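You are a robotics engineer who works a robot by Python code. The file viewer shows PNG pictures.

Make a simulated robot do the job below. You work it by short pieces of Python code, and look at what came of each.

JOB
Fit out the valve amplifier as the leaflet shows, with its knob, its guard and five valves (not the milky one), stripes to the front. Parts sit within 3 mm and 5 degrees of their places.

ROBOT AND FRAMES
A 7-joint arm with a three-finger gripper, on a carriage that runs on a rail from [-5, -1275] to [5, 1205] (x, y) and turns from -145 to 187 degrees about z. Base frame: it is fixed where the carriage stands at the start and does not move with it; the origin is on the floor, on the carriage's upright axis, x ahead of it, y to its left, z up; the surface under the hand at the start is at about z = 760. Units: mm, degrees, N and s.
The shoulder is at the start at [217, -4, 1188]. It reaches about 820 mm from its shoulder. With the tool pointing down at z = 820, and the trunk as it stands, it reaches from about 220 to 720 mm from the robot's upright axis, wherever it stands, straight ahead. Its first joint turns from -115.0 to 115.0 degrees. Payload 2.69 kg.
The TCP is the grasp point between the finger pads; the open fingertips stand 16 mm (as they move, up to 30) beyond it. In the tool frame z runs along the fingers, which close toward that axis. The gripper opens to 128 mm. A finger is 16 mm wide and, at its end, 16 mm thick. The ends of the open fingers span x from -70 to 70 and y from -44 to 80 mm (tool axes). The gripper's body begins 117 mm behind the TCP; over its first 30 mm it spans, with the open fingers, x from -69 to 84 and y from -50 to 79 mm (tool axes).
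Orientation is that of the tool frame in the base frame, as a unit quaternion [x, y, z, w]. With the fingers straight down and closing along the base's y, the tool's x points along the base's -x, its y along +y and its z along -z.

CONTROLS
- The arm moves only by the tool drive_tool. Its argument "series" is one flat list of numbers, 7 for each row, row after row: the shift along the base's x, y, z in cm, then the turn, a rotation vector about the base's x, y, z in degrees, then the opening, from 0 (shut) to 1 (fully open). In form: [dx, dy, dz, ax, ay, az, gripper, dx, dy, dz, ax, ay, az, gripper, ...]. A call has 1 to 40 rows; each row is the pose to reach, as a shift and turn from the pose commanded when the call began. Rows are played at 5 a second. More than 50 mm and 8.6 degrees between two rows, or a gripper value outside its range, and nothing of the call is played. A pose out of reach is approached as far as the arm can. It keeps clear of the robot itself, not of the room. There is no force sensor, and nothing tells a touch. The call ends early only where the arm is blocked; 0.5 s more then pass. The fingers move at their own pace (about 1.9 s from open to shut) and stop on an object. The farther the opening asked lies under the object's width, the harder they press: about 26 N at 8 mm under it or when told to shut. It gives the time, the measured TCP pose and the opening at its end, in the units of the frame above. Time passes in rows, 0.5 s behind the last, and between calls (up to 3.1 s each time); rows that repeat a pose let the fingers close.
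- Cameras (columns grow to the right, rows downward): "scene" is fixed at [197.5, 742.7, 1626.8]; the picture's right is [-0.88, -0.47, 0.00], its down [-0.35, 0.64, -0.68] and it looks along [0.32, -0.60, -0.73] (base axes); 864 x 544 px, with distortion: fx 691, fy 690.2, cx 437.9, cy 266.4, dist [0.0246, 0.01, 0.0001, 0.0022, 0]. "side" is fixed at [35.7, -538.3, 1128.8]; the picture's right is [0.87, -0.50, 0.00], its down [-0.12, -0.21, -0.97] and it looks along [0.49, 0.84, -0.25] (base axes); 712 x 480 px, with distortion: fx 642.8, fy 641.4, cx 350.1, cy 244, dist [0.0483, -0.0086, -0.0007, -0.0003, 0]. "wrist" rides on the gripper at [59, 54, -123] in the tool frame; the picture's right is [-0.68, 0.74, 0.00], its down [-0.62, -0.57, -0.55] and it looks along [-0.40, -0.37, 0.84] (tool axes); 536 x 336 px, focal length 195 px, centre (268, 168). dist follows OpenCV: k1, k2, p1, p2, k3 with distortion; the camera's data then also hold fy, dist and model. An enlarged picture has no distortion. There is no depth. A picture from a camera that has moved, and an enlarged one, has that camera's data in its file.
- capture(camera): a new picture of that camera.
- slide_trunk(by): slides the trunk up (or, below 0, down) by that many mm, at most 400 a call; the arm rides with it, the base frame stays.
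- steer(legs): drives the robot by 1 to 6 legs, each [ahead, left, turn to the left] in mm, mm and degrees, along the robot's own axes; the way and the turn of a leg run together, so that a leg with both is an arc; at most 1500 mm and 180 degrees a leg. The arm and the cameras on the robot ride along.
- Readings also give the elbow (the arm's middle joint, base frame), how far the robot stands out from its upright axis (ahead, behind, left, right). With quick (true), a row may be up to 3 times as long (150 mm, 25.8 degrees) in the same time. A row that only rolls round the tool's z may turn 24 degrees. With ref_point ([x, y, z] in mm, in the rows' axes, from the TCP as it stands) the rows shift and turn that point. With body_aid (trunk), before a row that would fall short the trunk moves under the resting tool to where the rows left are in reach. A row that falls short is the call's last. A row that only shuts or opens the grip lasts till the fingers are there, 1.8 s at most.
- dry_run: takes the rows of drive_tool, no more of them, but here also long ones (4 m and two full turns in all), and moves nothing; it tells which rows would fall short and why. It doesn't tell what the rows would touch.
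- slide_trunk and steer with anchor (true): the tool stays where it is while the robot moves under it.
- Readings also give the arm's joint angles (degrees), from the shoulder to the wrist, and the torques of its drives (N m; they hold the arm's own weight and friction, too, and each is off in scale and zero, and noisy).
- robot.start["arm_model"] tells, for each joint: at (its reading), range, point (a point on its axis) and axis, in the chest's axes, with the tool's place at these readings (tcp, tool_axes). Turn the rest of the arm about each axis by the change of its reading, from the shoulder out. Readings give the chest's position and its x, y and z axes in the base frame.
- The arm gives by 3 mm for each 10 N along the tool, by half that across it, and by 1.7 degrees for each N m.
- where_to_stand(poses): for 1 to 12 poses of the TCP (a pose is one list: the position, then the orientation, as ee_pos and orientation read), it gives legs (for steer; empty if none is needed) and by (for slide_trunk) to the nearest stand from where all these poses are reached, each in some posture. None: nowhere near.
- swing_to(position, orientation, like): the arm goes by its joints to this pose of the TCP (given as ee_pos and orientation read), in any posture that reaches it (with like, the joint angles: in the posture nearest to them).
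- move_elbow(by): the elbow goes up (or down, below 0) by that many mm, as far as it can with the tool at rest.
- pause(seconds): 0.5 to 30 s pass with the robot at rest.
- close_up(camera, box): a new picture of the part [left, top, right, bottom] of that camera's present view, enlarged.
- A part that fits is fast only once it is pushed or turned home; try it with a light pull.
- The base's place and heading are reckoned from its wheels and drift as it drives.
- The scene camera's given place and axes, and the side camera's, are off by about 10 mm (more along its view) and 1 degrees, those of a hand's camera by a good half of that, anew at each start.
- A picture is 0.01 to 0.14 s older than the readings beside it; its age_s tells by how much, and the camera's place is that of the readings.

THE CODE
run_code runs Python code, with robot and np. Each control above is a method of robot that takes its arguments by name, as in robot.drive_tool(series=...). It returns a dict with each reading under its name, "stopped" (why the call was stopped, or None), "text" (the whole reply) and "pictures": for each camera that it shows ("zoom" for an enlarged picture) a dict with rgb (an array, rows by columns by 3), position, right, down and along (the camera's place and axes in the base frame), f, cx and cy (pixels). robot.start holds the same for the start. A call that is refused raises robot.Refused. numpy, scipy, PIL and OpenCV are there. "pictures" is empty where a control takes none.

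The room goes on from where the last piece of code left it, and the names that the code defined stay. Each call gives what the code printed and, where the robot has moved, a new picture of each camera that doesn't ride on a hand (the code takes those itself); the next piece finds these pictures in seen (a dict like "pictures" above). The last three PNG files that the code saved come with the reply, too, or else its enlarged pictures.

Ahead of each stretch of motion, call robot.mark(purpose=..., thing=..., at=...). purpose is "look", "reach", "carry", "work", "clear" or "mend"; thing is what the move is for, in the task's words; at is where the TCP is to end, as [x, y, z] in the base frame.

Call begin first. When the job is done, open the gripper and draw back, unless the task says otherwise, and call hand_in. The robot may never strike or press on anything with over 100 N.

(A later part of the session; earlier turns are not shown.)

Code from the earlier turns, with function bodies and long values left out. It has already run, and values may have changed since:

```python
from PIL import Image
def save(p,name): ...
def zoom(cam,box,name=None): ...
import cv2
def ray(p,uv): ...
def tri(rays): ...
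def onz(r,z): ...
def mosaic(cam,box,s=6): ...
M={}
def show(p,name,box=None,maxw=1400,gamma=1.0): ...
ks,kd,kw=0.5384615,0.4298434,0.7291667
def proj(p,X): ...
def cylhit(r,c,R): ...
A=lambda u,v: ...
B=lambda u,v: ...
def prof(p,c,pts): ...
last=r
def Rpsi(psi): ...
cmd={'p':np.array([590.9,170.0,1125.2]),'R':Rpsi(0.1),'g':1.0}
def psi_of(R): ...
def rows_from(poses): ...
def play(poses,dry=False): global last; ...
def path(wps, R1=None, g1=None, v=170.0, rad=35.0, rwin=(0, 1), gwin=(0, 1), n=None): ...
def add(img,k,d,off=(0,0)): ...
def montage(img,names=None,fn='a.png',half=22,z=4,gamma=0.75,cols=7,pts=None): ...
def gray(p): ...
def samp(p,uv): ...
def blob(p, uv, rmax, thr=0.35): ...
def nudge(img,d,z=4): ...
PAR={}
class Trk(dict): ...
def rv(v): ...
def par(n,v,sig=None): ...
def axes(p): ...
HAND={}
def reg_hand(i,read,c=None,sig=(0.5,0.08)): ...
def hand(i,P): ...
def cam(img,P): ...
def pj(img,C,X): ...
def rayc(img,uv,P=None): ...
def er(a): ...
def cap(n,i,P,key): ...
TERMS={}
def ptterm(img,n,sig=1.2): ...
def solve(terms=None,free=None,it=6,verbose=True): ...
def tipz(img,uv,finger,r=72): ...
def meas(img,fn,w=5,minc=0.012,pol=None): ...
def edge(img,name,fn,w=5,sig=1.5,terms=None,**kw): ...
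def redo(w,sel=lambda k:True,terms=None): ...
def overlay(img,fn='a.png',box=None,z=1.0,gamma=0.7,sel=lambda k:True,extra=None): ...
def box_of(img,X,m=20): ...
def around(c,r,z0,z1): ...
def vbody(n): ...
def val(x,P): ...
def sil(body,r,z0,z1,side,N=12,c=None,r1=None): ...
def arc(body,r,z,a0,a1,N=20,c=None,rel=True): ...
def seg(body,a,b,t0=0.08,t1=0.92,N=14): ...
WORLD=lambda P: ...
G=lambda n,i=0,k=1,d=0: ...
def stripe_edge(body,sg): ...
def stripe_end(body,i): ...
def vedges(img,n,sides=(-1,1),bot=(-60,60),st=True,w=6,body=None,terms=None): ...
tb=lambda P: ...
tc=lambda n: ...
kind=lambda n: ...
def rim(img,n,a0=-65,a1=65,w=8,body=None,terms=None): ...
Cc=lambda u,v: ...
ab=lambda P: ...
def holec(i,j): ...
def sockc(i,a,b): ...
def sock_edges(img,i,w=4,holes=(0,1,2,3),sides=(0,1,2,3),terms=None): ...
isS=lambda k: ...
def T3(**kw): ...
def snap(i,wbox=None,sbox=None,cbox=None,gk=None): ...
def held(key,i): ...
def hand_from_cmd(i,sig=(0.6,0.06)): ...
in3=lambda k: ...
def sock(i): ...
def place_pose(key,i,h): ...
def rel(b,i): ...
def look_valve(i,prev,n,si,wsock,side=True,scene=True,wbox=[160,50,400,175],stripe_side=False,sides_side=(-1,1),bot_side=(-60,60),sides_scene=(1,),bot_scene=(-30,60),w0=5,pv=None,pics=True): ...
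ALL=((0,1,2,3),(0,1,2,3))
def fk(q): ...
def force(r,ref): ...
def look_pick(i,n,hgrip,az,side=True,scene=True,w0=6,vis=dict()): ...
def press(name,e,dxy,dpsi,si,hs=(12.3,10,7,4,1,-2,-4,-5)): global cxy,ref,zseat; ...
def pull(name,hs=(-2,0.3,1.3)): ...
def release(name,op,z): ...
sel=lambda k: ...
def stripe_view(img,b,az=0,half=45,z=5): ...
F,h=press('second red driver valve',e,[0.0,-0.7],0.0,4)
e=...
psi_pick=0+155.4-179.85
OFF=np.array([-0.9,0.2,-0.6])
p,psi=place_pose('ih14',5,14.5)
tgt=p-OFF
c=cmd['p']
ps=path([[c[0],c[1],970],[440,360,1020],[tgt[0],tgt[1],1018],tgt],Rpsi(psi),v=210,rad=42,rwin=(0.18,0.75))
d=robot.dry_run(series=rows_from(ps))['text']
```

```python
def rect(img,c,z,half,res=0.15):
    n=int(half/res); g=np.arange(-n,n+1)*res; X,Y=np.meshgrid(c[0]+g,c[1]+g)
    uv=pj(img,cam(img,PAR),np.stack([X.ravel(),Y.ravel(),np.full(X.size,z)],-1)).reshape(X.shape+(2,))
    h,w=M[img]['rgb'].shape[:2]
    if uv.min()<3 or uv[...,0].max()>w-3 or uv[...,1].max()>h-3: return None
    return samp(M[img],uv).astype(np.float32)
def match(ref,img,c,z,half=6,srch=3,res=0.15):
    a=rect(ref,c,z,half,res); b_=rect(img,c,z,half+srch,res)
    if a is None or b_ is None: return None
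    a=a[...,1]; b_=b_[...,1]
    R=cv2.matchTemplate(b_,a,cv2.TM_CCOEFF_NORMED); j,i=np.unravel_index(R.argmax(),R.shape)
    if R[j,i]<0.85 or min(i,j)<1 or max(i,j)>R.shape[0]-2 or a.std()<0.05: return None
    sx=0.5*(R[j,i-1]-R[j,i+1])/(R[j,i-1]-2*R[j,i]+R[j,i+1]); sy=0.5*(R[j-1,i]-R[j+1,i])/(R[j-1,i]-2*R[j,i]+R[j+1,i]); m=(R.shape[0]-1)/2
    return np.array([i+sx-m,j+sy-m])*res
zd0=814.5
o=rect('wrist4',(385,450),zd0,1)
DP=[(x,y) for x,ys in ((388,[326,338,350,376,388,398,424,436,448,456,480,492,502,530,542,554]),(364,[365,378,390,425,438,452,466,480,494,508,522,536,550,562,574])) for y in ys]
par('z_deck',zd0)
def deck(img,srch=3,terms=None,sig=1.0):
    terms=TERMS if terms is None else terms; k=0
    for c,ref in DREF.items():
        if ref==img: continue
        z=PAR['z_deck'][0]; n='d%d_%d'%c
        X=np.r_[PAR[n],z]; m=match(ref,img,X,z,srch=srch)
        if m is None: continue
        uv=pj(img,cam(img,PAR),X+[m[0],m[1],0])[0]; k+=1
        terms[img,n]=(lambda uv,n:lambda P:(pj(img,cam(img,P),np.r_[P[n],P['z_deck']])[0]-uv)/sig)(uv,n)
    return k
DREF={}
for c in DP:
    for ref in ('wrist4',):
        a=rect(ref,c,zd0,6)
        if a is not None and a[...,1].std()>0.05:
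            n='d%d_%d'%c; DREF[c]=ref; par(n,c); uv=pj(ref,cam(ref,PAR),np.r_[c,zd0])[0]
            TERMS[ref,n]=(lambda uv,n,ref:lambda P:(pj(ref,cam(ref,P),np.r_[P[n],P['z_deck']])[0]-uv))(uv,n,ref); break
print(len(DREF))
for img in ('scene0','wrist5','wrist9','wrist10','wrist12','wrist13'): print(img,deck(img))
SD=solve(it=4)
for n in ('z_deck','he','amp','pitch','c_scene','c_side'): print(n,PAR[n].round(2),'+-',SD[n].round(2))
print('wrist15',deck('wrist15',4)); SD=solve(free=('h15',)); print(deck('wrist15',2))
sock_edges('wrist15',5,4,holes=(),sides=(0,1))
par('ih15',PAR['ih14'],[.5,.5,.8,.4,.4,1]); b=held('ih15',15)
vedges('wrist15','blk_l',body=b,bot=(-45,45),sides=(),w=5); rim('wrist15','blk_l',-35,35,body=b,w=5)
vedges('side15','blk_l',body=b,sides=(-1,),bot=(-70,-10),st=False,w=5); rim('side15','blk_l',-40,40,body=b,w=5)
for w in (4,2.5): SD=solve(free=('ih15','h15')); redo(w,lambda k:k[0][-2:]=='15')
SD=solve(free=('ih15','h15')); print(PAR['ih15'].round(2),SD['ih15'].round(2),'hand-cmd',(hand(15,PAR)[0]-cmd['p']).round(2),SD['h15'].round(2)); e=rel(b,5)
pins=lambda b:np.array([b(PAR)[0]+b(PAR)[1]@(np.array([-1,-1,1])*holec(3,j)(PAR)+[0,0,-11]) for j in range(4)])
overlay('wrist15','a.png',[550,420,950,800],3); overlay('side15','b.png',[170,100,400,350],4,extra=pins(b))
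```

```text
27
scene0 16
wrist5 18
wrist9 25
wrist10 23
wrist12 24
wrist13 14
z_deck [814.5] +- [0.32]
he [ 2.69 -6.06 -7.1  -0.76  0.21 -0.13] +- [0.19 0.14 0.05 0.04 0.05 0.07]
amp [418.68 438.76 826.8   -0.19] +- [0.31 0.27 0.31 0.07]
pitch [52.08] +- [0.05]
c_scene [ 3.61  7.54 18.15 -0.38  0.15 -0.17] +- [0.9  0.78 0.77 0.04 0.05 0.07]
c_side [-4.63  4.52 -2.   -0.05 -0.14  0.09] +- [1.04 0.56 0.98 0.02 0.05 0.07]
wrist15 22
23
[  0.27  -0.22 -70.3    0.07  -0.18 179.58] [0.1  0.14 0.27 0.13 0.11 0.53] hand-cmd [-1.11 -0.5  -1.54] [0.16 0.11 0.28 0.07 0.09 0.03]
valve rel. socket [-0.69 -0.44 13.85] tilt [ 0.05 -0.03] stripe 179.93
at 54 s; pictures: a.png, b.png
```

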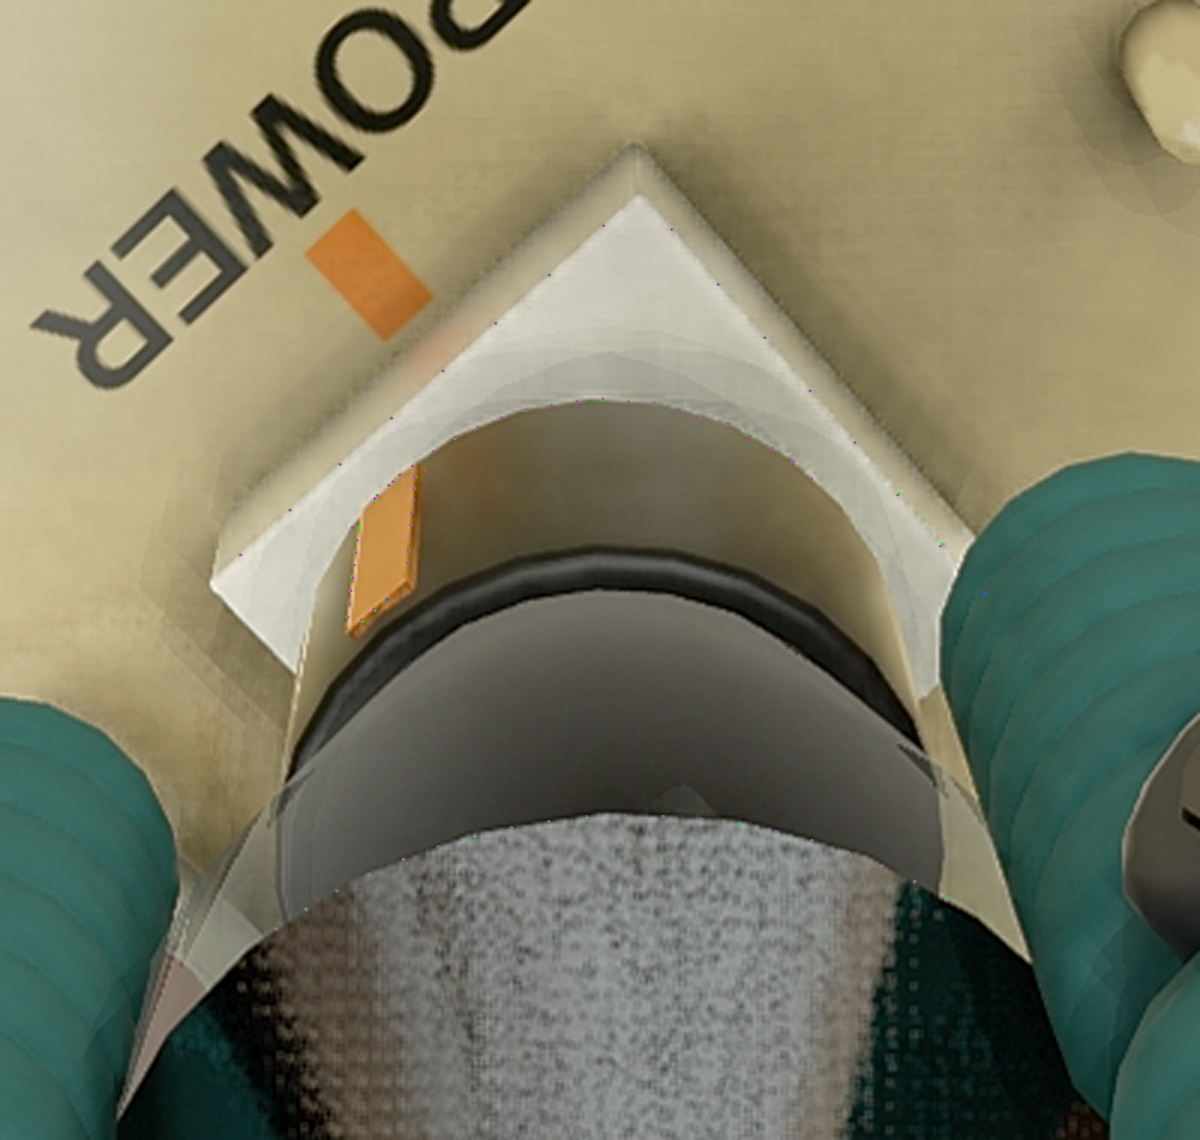

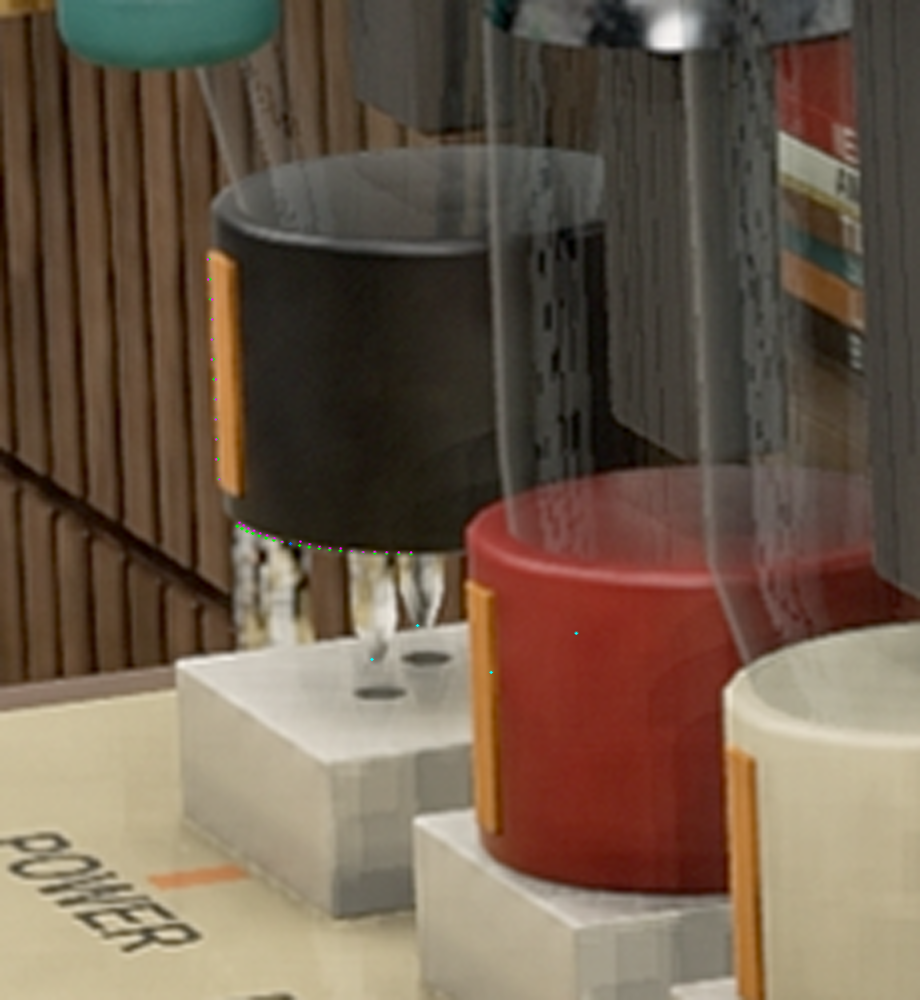

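```python
OFF=np.array([-0.9,-0.3,-1.2])
F,h=press('first black power valve',e,[0.45,0.4],0.0,5,hs=(12.3,10,7,4,1,-2,-4,-5.3))
if h<2:
    pull('first black power valve',(-2.3,0,1.1))
def look2(i,prev,n,si,wbox,sbox,sides=(-1,),bot=(-70,-10),pv=None):
    snap(i,wbox,sbox); hand_from_cmd(i,sig=(1.5,0.1)); wi='wrist%d'%i; si_='side%d'%i; key='ih%d'%i; hk='h%d'%i
    if pv is not None: PAR[hk][:3]=pv-HAND[i][0]
    k=deck(wi,4); solve(free=(hk,)); k=deck(wi,2); solve(free=(hk,))
    par(key,PAR[prev],[.5,.5,.8,.4,.4,1]); b=held(key,i)
    vedges(wi,n,body=b,bot=(-45,45),sides=(),w=6); rim(wi,n,-35,35,body=b,w=6)
    vedges(si_,n,body=b,sides=sides,bot=bot,st=False,w=5); rim(si_,n,-40,40,body=b,w=5)
    for w in (4,2.5): solve(free=(key,hk)); redo(w,lambda k:k[0] in(wi,si_))
    SD=solve(free=(key,hk)); print(k,'marks',PAR[key].round(2),SD[key].round(2),'hand-cmd',(hand(i,PAR)[0]-cmd['p']).round(2)); e=rel(b,si)
    overlay(wi,'a.png',z=1); overlay(si_,'b.png',z=2,extra=pins(b)); return b,e
b,e=look2(16,'ih15','blk_l',5,[150,30,330,180],[190,205,308,285],pv=hand(15,PAR)[0]-e)
```

```text
t 55.6 stopped None ee [418.6, 541.6, 897.4] ee-cmd [-1.3 -2.   4.1] rot err [-0.    0.11 -0.11] psi 0.1 open 42.4
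   q [-82.4, 56.4, 49.1, 103.8, -7.7, 31.4, 17.6] tau [0.46, -0.51, -10.32, -2.06, -0.08, -0.15, 0.09] chest [-0.7, 221.1, 1206.8]
force on the hand about [-1.3 -0.5 13.3] N
hand over seat -0.0
t 56.4 stopped None ee [418.7, 541.7, 897.4] ee-cmd [-1.2 -1.9 -2.3] rot err [-0.12  0.23 -0.11] psi 0.1 open 42.4
   q [-82.4, 56.4, 48.9, 104.1, -7.8, 31.4, 17.7] tau [-0.01, -0.01, -17.48, -3.63, -0.04, 0.15, 0.08] chest [2.1, 221.4, 1205.8]
force on the hand about [ 0.8  0.9 -7.7] N
16 marks [  0.12  -0.24 -70.27   0.09  -0.08 179.67] [0.1  0.14 0.3  0.13 0.12 0.53] hand-cmd [-0.8  -0.31 -2.88]
valve rel. socket [-0.07  0.07 -0.21] tilt [0.14 0.  ] stripe 180.02
at 56 s; pictures: scene, side, a.png, b.png
```

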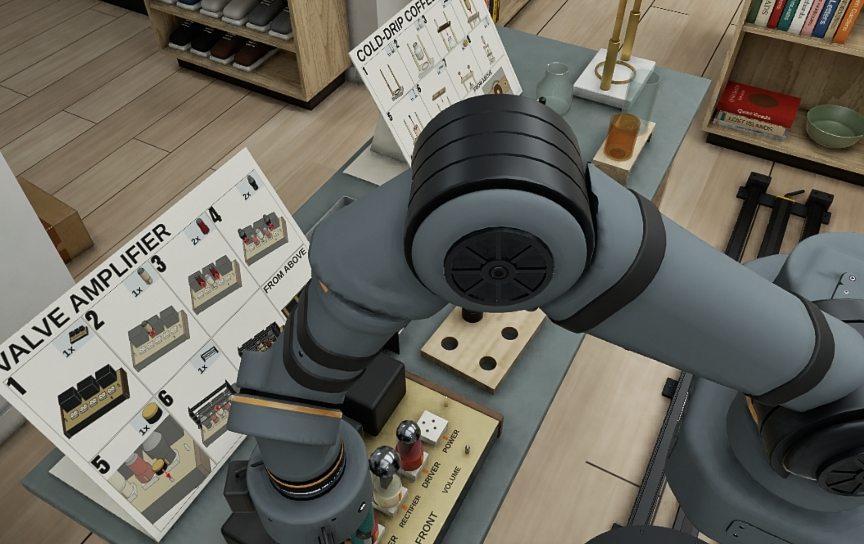

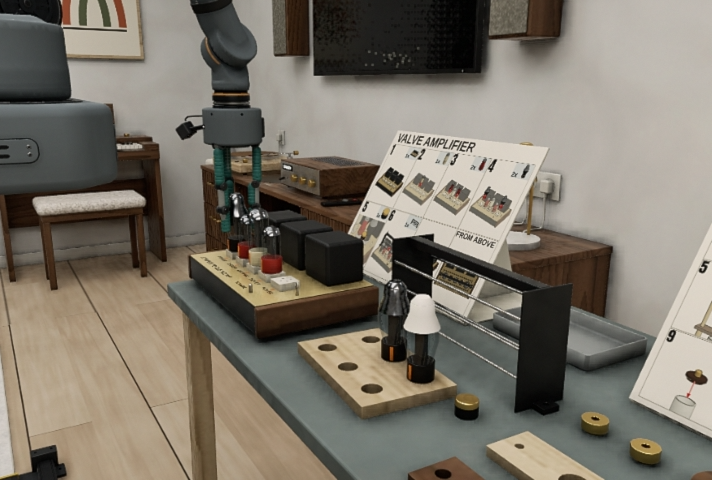

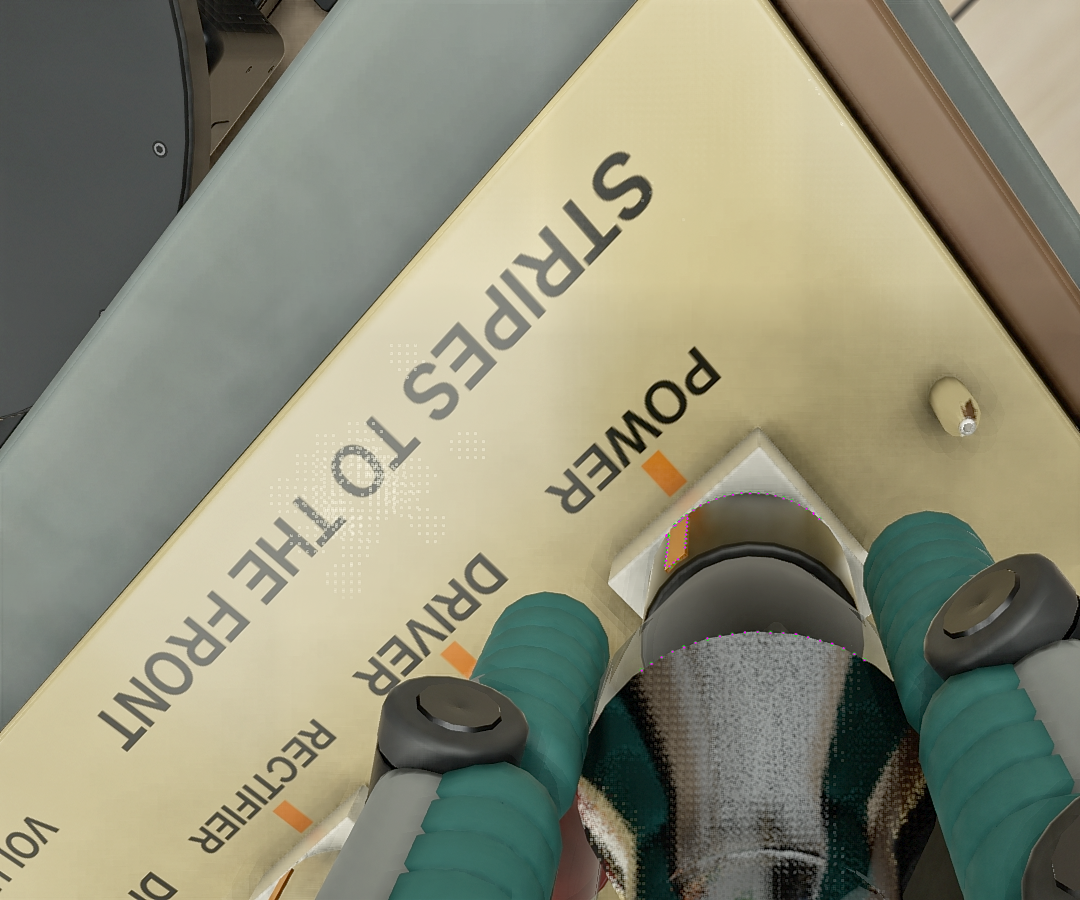

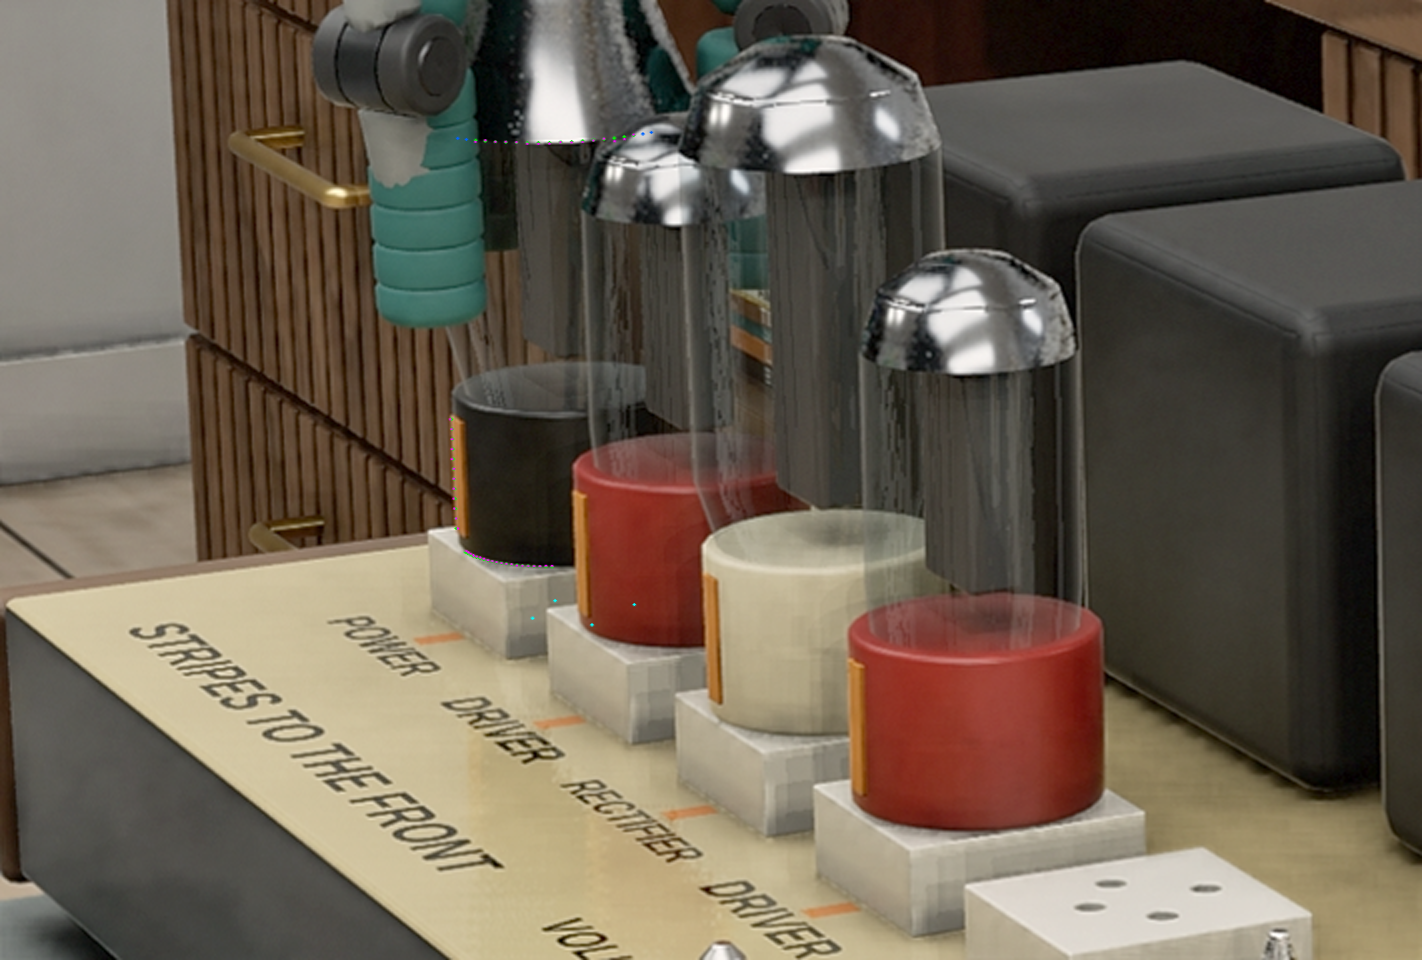

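```python
release('first black power valve',56,975)
tgt=np.array([*PAR['v_blk_m'][:2],PAR['z_tray'][0]+71])-np.array([-0.7,-0.9,-0.8])
psi_pick=58+225.3-179.82
robot.mark(purpose='reach',thing='second black power valve',at=[float(x) for x in (tgt+OFF).round(1)])
ps=path([[tgt[0],tgt[1],968],tgt],Rpsi(psi_pick),v=190,rad=45,rwin=(0.02,0.78))
ps+=[(tgt,ps[-1][1],56/128),(tgt,ps[-1][1],37/128)]
d=robot.dry_run(series=rows_from(ps))['text']; print(len(ps),d)
if 'every row' in d:
    play(ps); b=look_pick(17,'blk_m',71,179.82-58)
```

```text
t 58.2 stopped None ee [419.1, 541.8, 974.2] ee-cmd [-0.8 -1.8 -0.8] rot err [-0.    0.11 -0.11] psi 0.1 open 55.8
   q [-81.7, 55.6, 36.9, 104.1, -11.6, 45.3, 14.2] tau [0.39, -0.62, -13.61, -4.07, -0.02, 0.07, 0.04] chest [1.4, 222.1, 1205.3]
28 every row is in reach
t 64.6 stopped None ee [469.1, 106.8, 845.8] ee-cmd [-0.5 -0.4 -1.2] rot err [ 0.11 -0.23 -0.16] psi -256.7 open 42.5
   q [-32.5, 68.6, 54.3, 112.8, -3.0, 14.8, -143.6] tau [0.04, -0.01, -14.07, -1.98, 0.02, -0.02, 0.03] chest [0.4, 220.6, 1206.5]
ih17 [  0.21  -0.07 -70.9    0.16   0.15 121.5 ] +- [0.23 0.2  0.82 0.15 0.15 0.57]
at 65 s; pictures: scene, side, a.png, b.png, c.png
```

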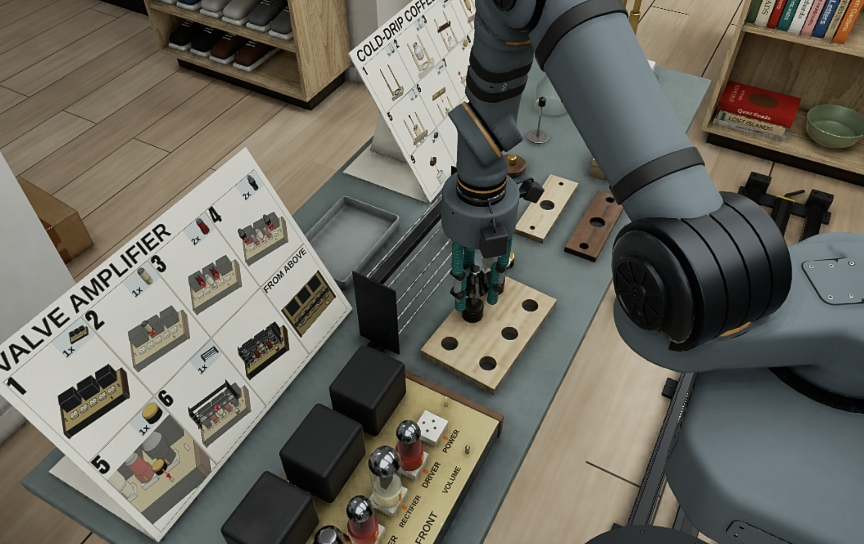

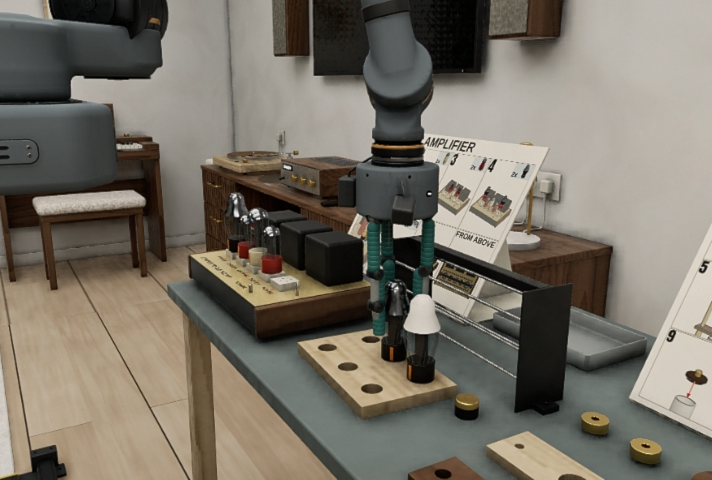

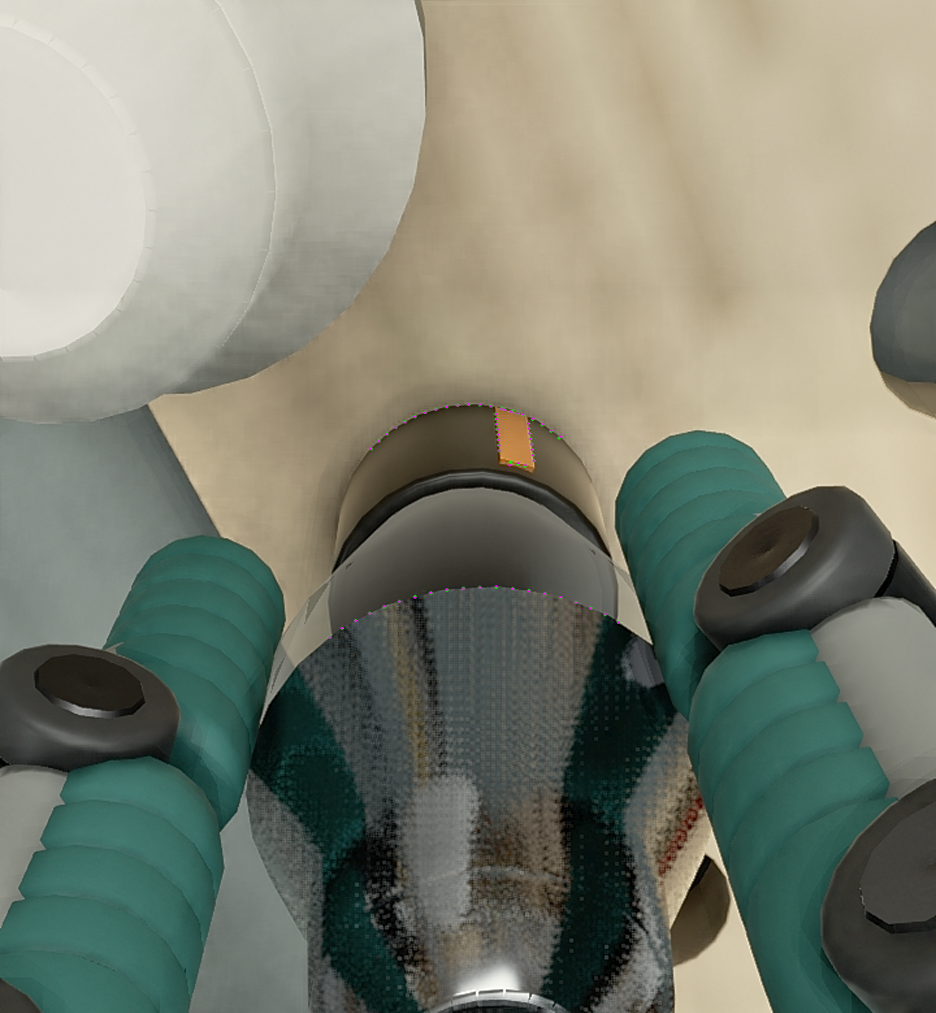

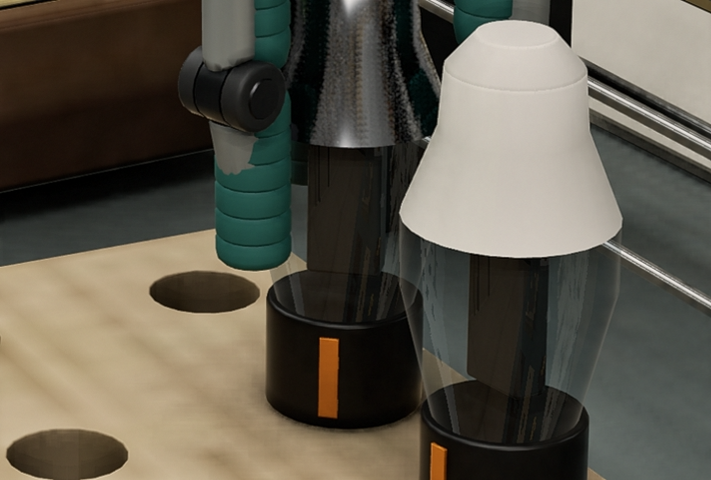

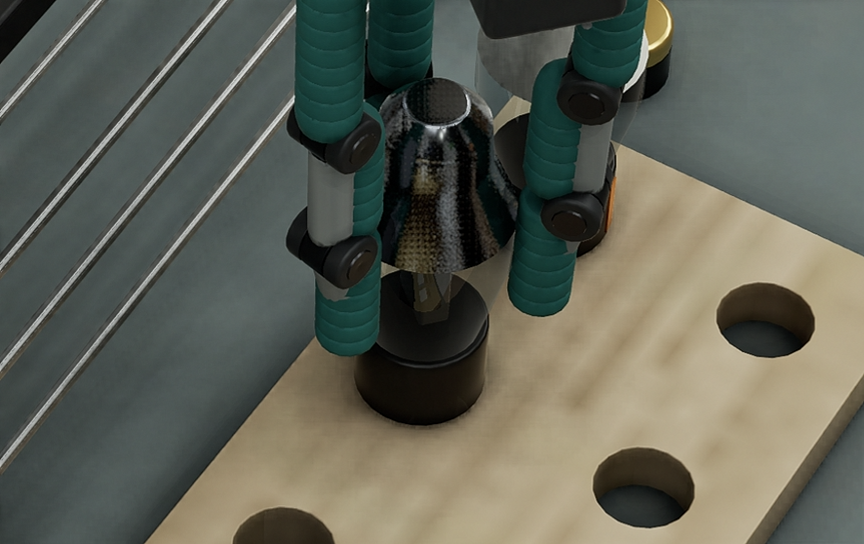

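```python
OFF=np.array([-1.1,-0.4,-0.9])
p,psi=place_pose('ih17',1,14.5); tgt=p-OFF; print(tgt,psi)
c=cmd['p']
robot.mark(purpose='carry',thing='second black power valve',at=[float(x) for x in place_pose('ih17',1,0)[0].round(1)])
ps=path([[c[0],c[1],935],[tgt[0],tgt[1],946],tgt],Rpsi(psi),v=170,rad=42,rwin=(0.18,0.85))
for p_,R_,g_ in ps: print(p_.round(0),end=' ')
d=robot.dry_run(series=rows_from(ps))['text']; print(d)
if 'every row' in d:
    play(ps)
    b,e=look2(18,'ih17','blk_m',1,[215,30,440,180],[225,230,343,310],sides=(-1,1),bot=(-60,60))
```

```text
[419.2634373  334.86317443 913.09620791] 58.31041263523056
[470. 107. 851.] [470. 107. 863.] [470. 107. 881.] [469. 108. 904.] [467. 120. 928.] [461. 148. 937.] [454. 179. 938.] [447. 211. 940.] [440. 242. 941.] [433. 271. 943.] [427. 298. 944.] [423. 320. 941.] [420. 333. 929.] [419. 335. 917.] [419. 335. 913.] every row is in reach
t 68.0 stopped None ee [419.0, 333.5, 911.6] ee-cmd [-0.3 -1.4 -1.5] rot err [0.34 0.32 0.36] psi 58.7 open 42.5
   q [-64.0, 69.9, 37.9, 128.6, -3.1, 16.0, -69.4] tau [0.33, 0.31, -12.12, -2.09, 0.11, -0.1, -0.01] chest [1.4, 220.2, 1205.6]
22 marks [  0.05   0.18 -70.27   0.21   0.09 122.14] [0.15 0.1  0.31 0.12 0.12 0.43] hand-cmd [-0.35 -0.69 -1.37]
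valve rel. socket [ 0.09  0.08 14.66] tilt [ 0.53 -0.34] stripe 180.95
at 68 s; pictures: scene, side, a.png, b.png
```

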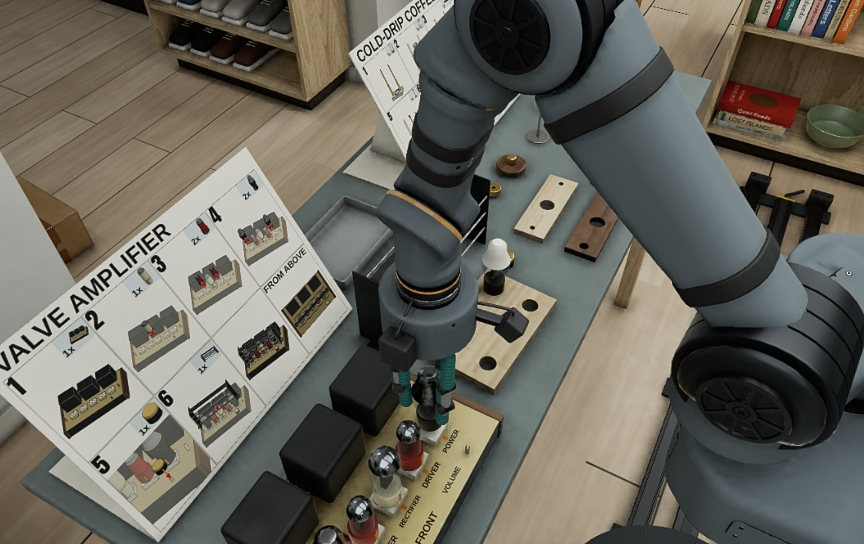

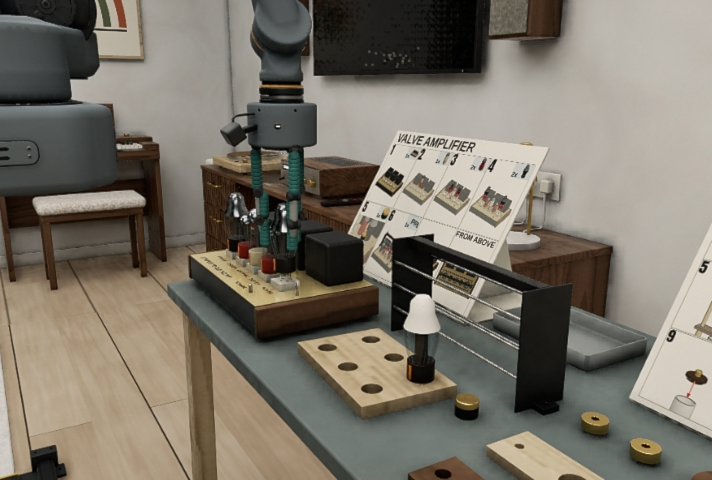

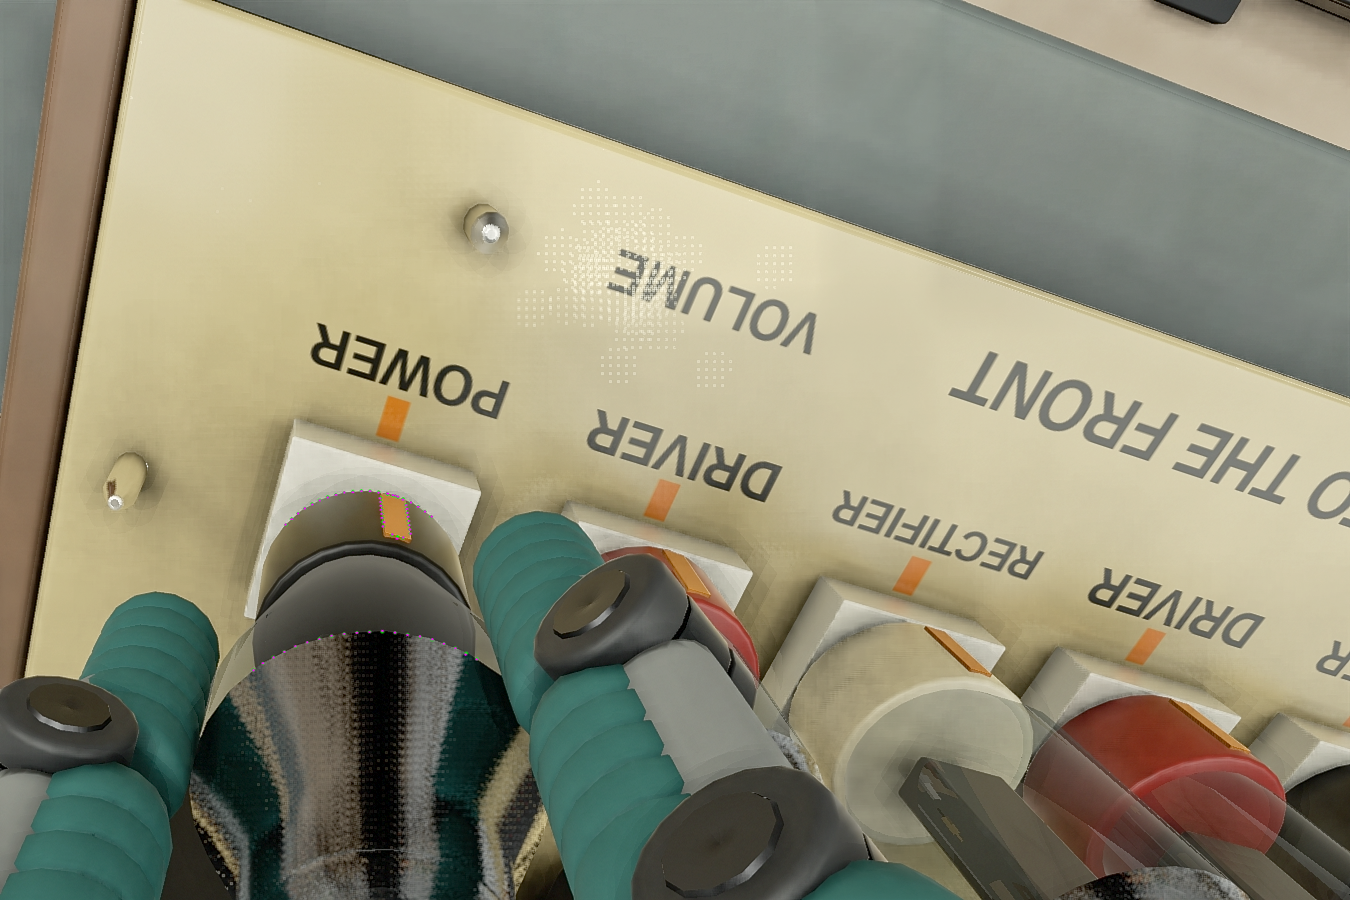

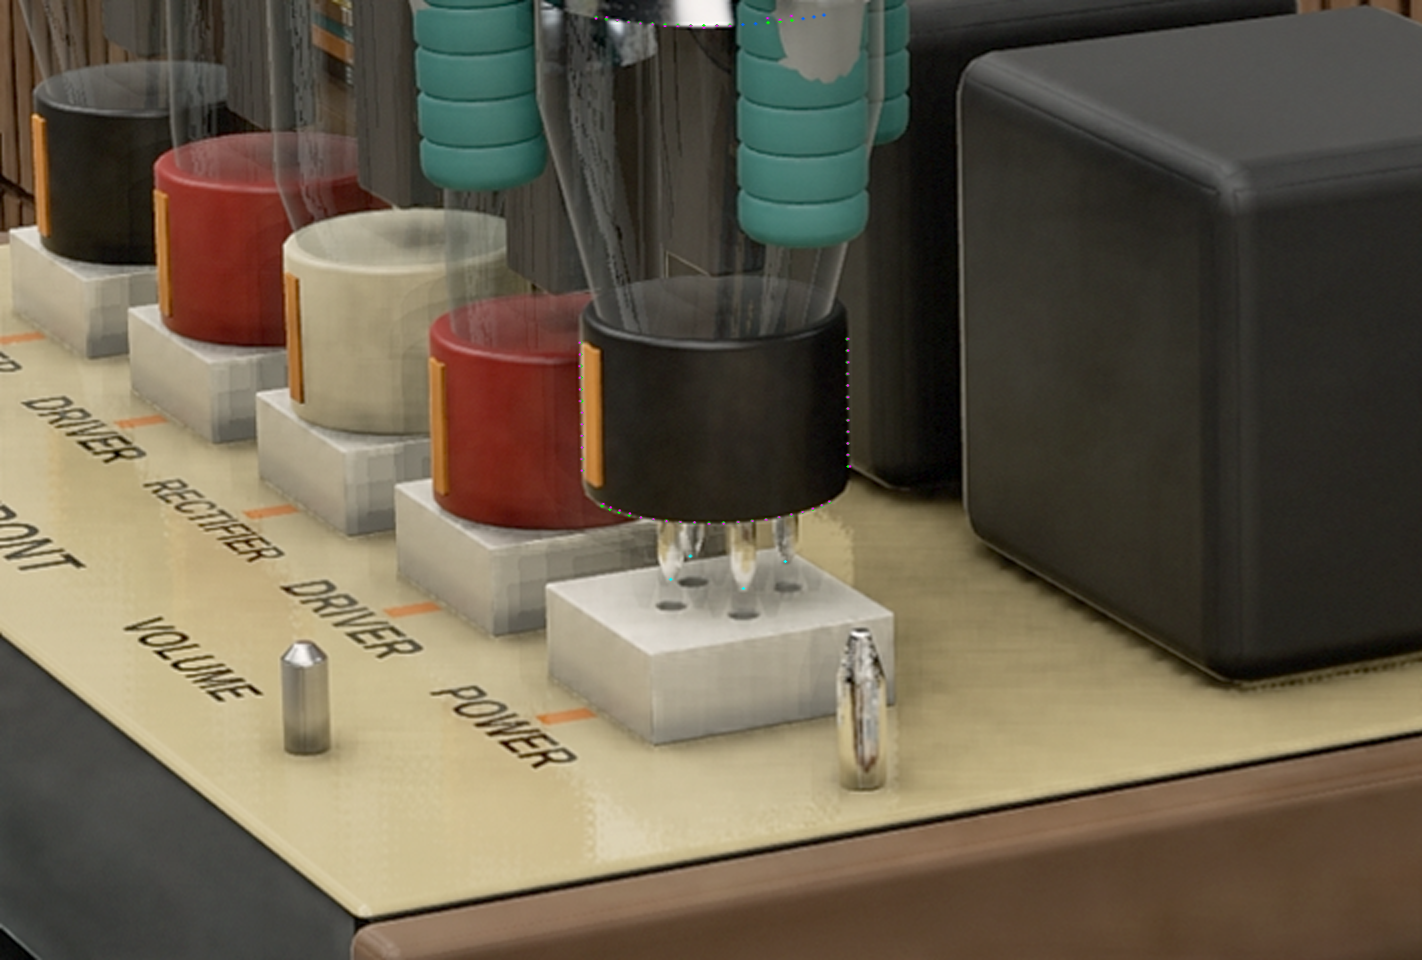

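```python
OFF=np.array([-0.8,-0.4,-1.1])
F,h=press('second black power valve',e,[0.0,0.0],-0.6,1,hs=(12.3,10,7,4,1,-2,-4,-5.3))
if h<2:
    pull('second black power valve',(-2.3,0,1.0))
b,e=look2(19,'ih18','blk_m',1,[215,30,440,180],[225,230,343,310],sides=(-1,1),bot=(-60,60),pv=hand(18,PAR)[0]-e)
```

```text
t 69.7 stopped None ee [418.5, 334.3, 897.0] ee-cmd [-0.8 -0.6  3.9] rot err [ 0.1   0.06 -0.07] psi 57.6 open 42.8
   q [-64.6, 70.4, 40.9, 128.2, -2.7, 12.6, -67.0] tau [-0.09, 0.32, -7.47, -1.19, -0.07, -0.43, 0.11] chest [-1.0, 220.8, 1205.9]
force on the hand about [-0.9 -0.7 16.7] N
hand over seat -0.3
t 70.5 stopped None ee [418.6, 334.4, 897.0] ee-cmd [-0.7 -0.5 -2.4] rot err [-0.06  0.1  -0.07] psi 57.6 open 42.8
   q [-64.7, 70.5, 40.7, 128.5, -3.0, 12.5, -66.6] tau [0.0, -0.31, -13.46, -2.22, -0.07, 0.07, 0.07] chest [0.8, 221.8, 1205.1]
force on the hand about [ 0.3 -1.3 -5. ] N
19 marks [  0.13   0.12 -70.77   0.28   0.17 121.98] [0.15 0.09 0.29 0.13 0.12 0.44] hand-cmd [-0.82 -0.42 -2.  ]
valve rel. socket [-0.04 -0.01 -0.13] tilt [0.43 0.01] stripe 179.86
at 71 s; pictures: scene, side, a.png, b.png
```

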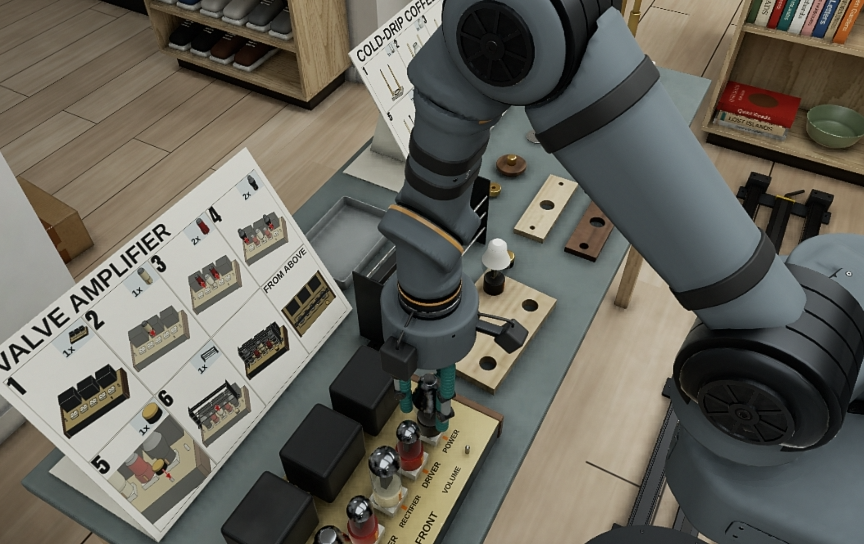

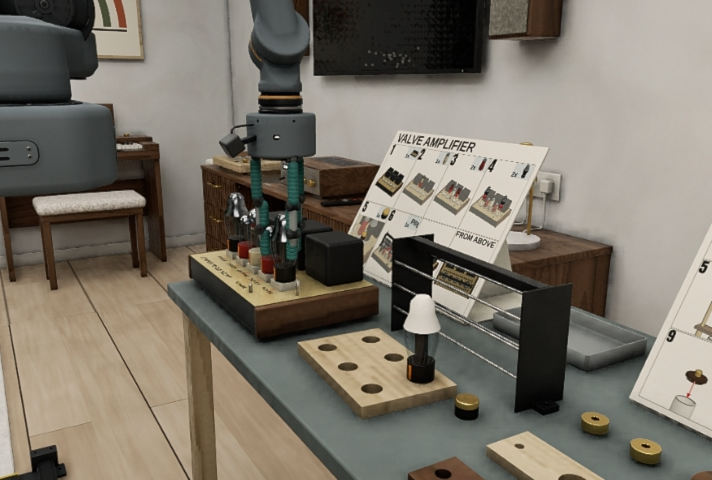

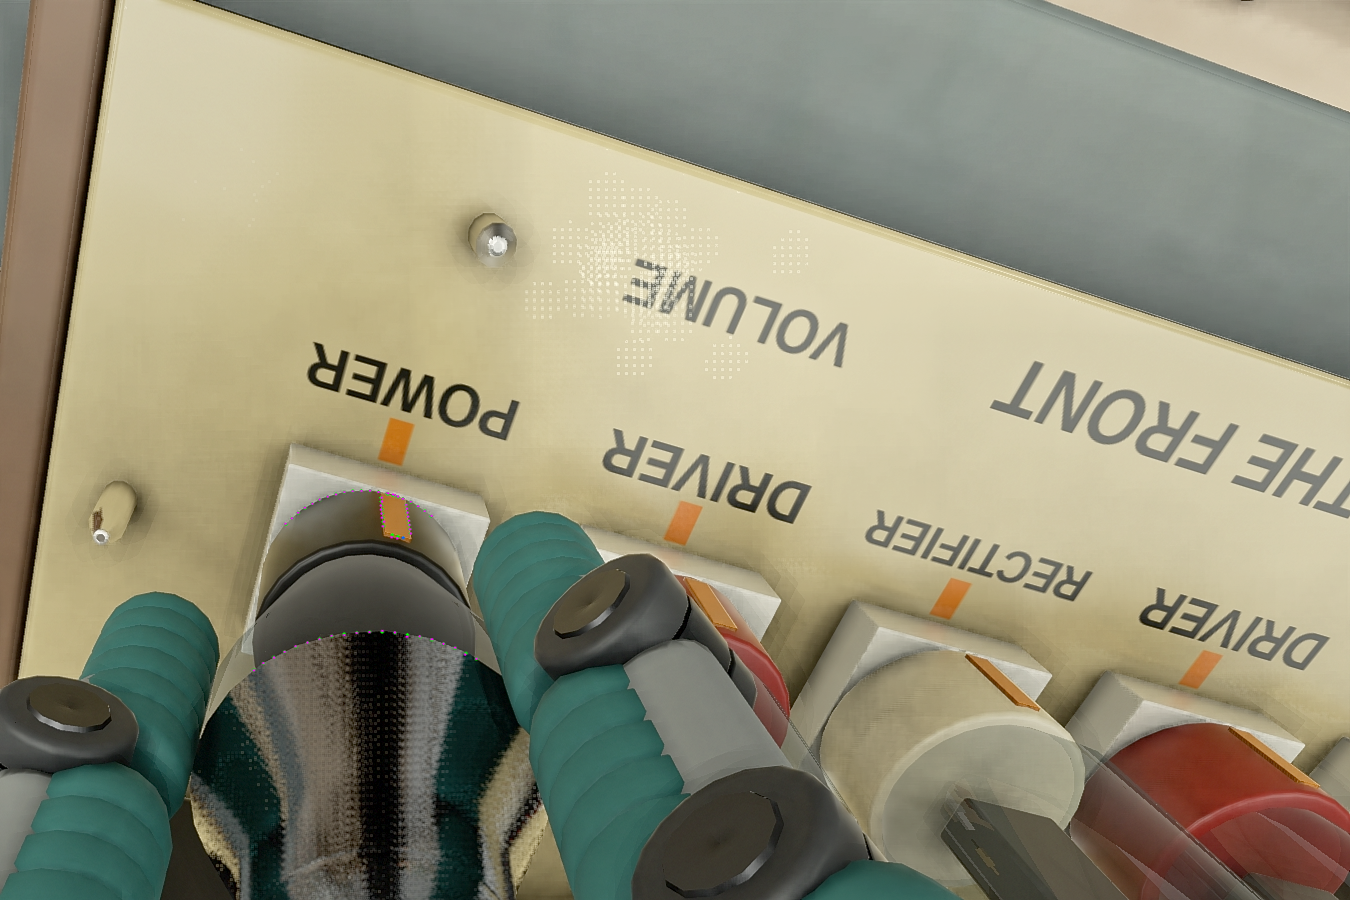

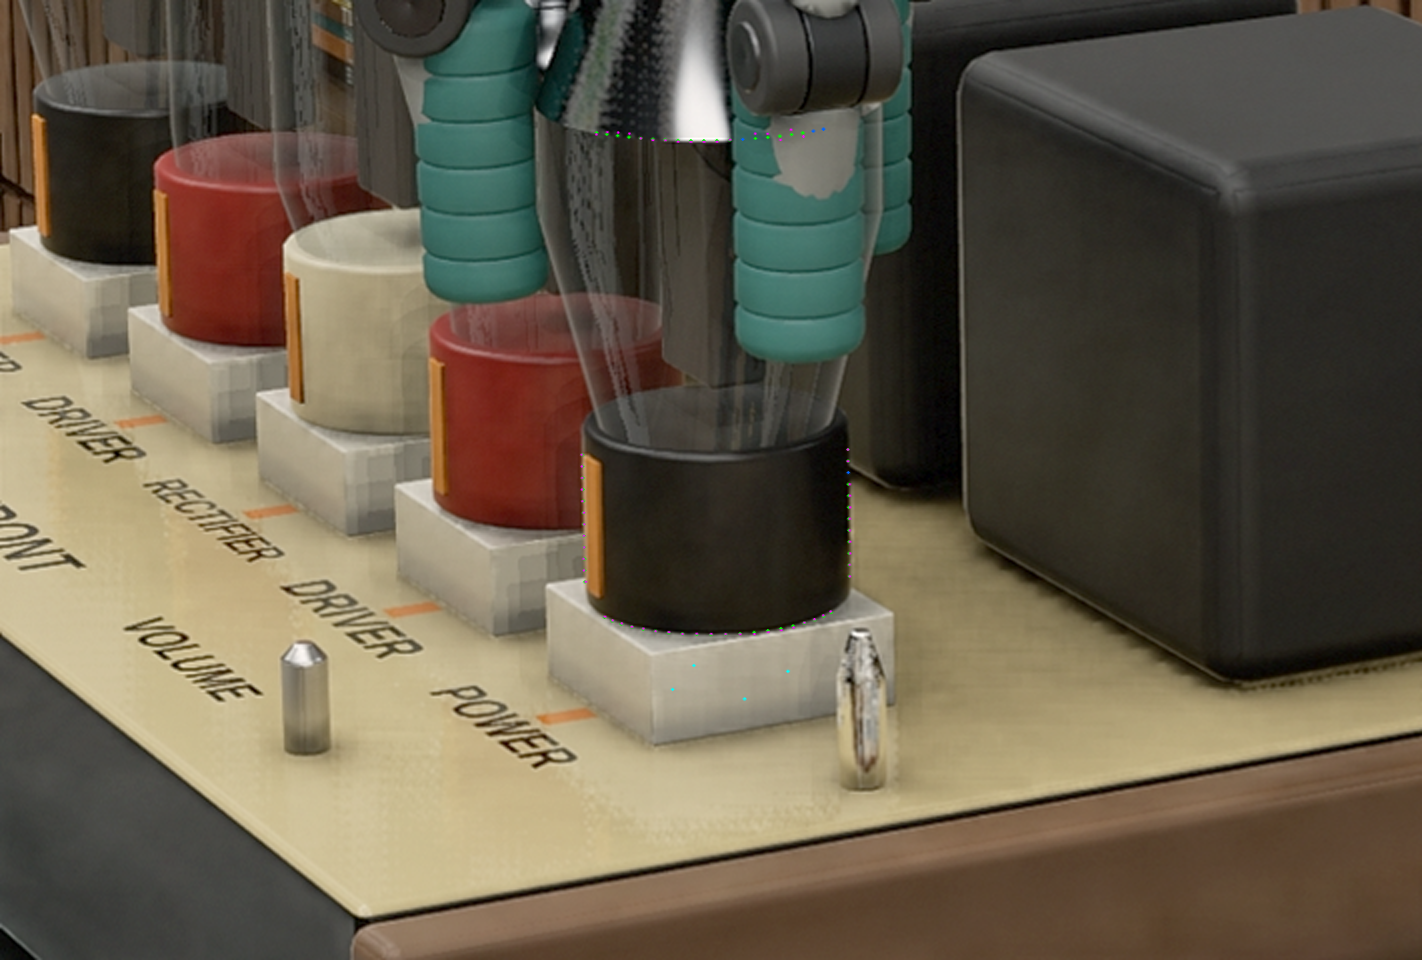

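```python
print('shaft',T3(wrist18=(490,232),wrist19=(497,244),side19=(304/2,642/2),wrist4=(186/0.8+550,426/0.8),wrist9=(492,6),wrist12=(27,892)))
print('post1',T3(wrist18=(115,503),wrist19=(100,537),side19=(860/2,631/2),wrist9=(100,295),wrist10=(65,324),wrist4=(162/0.8+550,697/0.8)))
print('post2',T3(wrist15=(958,464),wrist16=(967,427),wrist4=(1395/0.8+550,218/0.8),wrist12=(1150,8),side0=Cc(286,46)))
par('knobp',[474,-33,759.5]); par('knobd',[13,19.5]); kb=lambda P:(P['knobp'],np.eye(3))
for img in ('side0',):
    for s_ in(-1,1): edge(img,'k_s%d'%s_,sil(kb,G('knobd'),2,10,s_,8),8)
    edge(img,'k_b',arc(kb,G('knobd',d=-0.2),0.4,-60,60),8)
edge('scene0','k_s1',sil(kb,G('knobd'),2,10,1,8),8); edge('scene0','k_b',arc(kb,G('knobd',d=-0.2),0.4,-10,60),8)
edge('wrist1','k_b',arc(kb,G('knobd',d=-0.2),0.4,-50,50),6)
for img,a0,a1 in (('side0',130,230),('scene0',100,170),('wrist0',0,340),('wrist1',110,250)): edge(img,'k_t',arc(kb,G('knobd',d=0.0),G('knobd',1),a0,a1),6,sig=3)
isK=lambda k:k[1][:2]=='k_'
for w in (6,4,2.5): SD=solve(free=('knobp','knobd')); redo(w,isK)
print(PAR['knobp'].round(2),PAR['knobd'].round(2),SD,PAR['knob'].round(1))
ims=[cv2.resize(overlay(i,None,box_of(i,around(PAR['knobp'],14,0+759,780),10),4,sel=isK),(420,420)) for i in ('side0','scene0','wrist0','wrist1')]
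Image.fromarray(np.hstack(ims)).save('a.png')
# shaft and post profiles
def prof2(img,c,pts):
    for uv in pts:
        o,d=rayc(img,uv); t=((np.array(c[:2])-o[:2])@d[:2])/(d[:2]@d[:2]); P=o+t*d; print('   r %.1f z %.1f'%(np.linalg.norm(P[:2]-c[:2]),P[2]))
print('trafo',T3(scene0=np.array((597,825))/ks,side0=np.array((417,112))/kd))
```

```text
shaft (array([363.3, 339.1, 827.5]), array([0.34, 0.3 , 0.89, 0.22, 0.32, 0.85]))
post1 (array([418.3, 291.6, 834.1]), array([0.05, 0.14, 0.18, 0.13, 0.12, 0.3 ]))
post2 (array([419.2, 585.9, 834.3]), array([0.12, 0.08, 0.21, 0.1 , 0.22]))
[473.76 -33.67 758.94] [13.34 19.69] {'knobd': array([0.05992912, 0.18490593]), 'knobp': array([0.07852832, 0.07644415, 0.08960482])} [473.8 -33.5 779.2]
trafo (array([473.7, 302.4, 884.3]), array([1.78, 1.78]))
at 71 s; pictures: a.png
```

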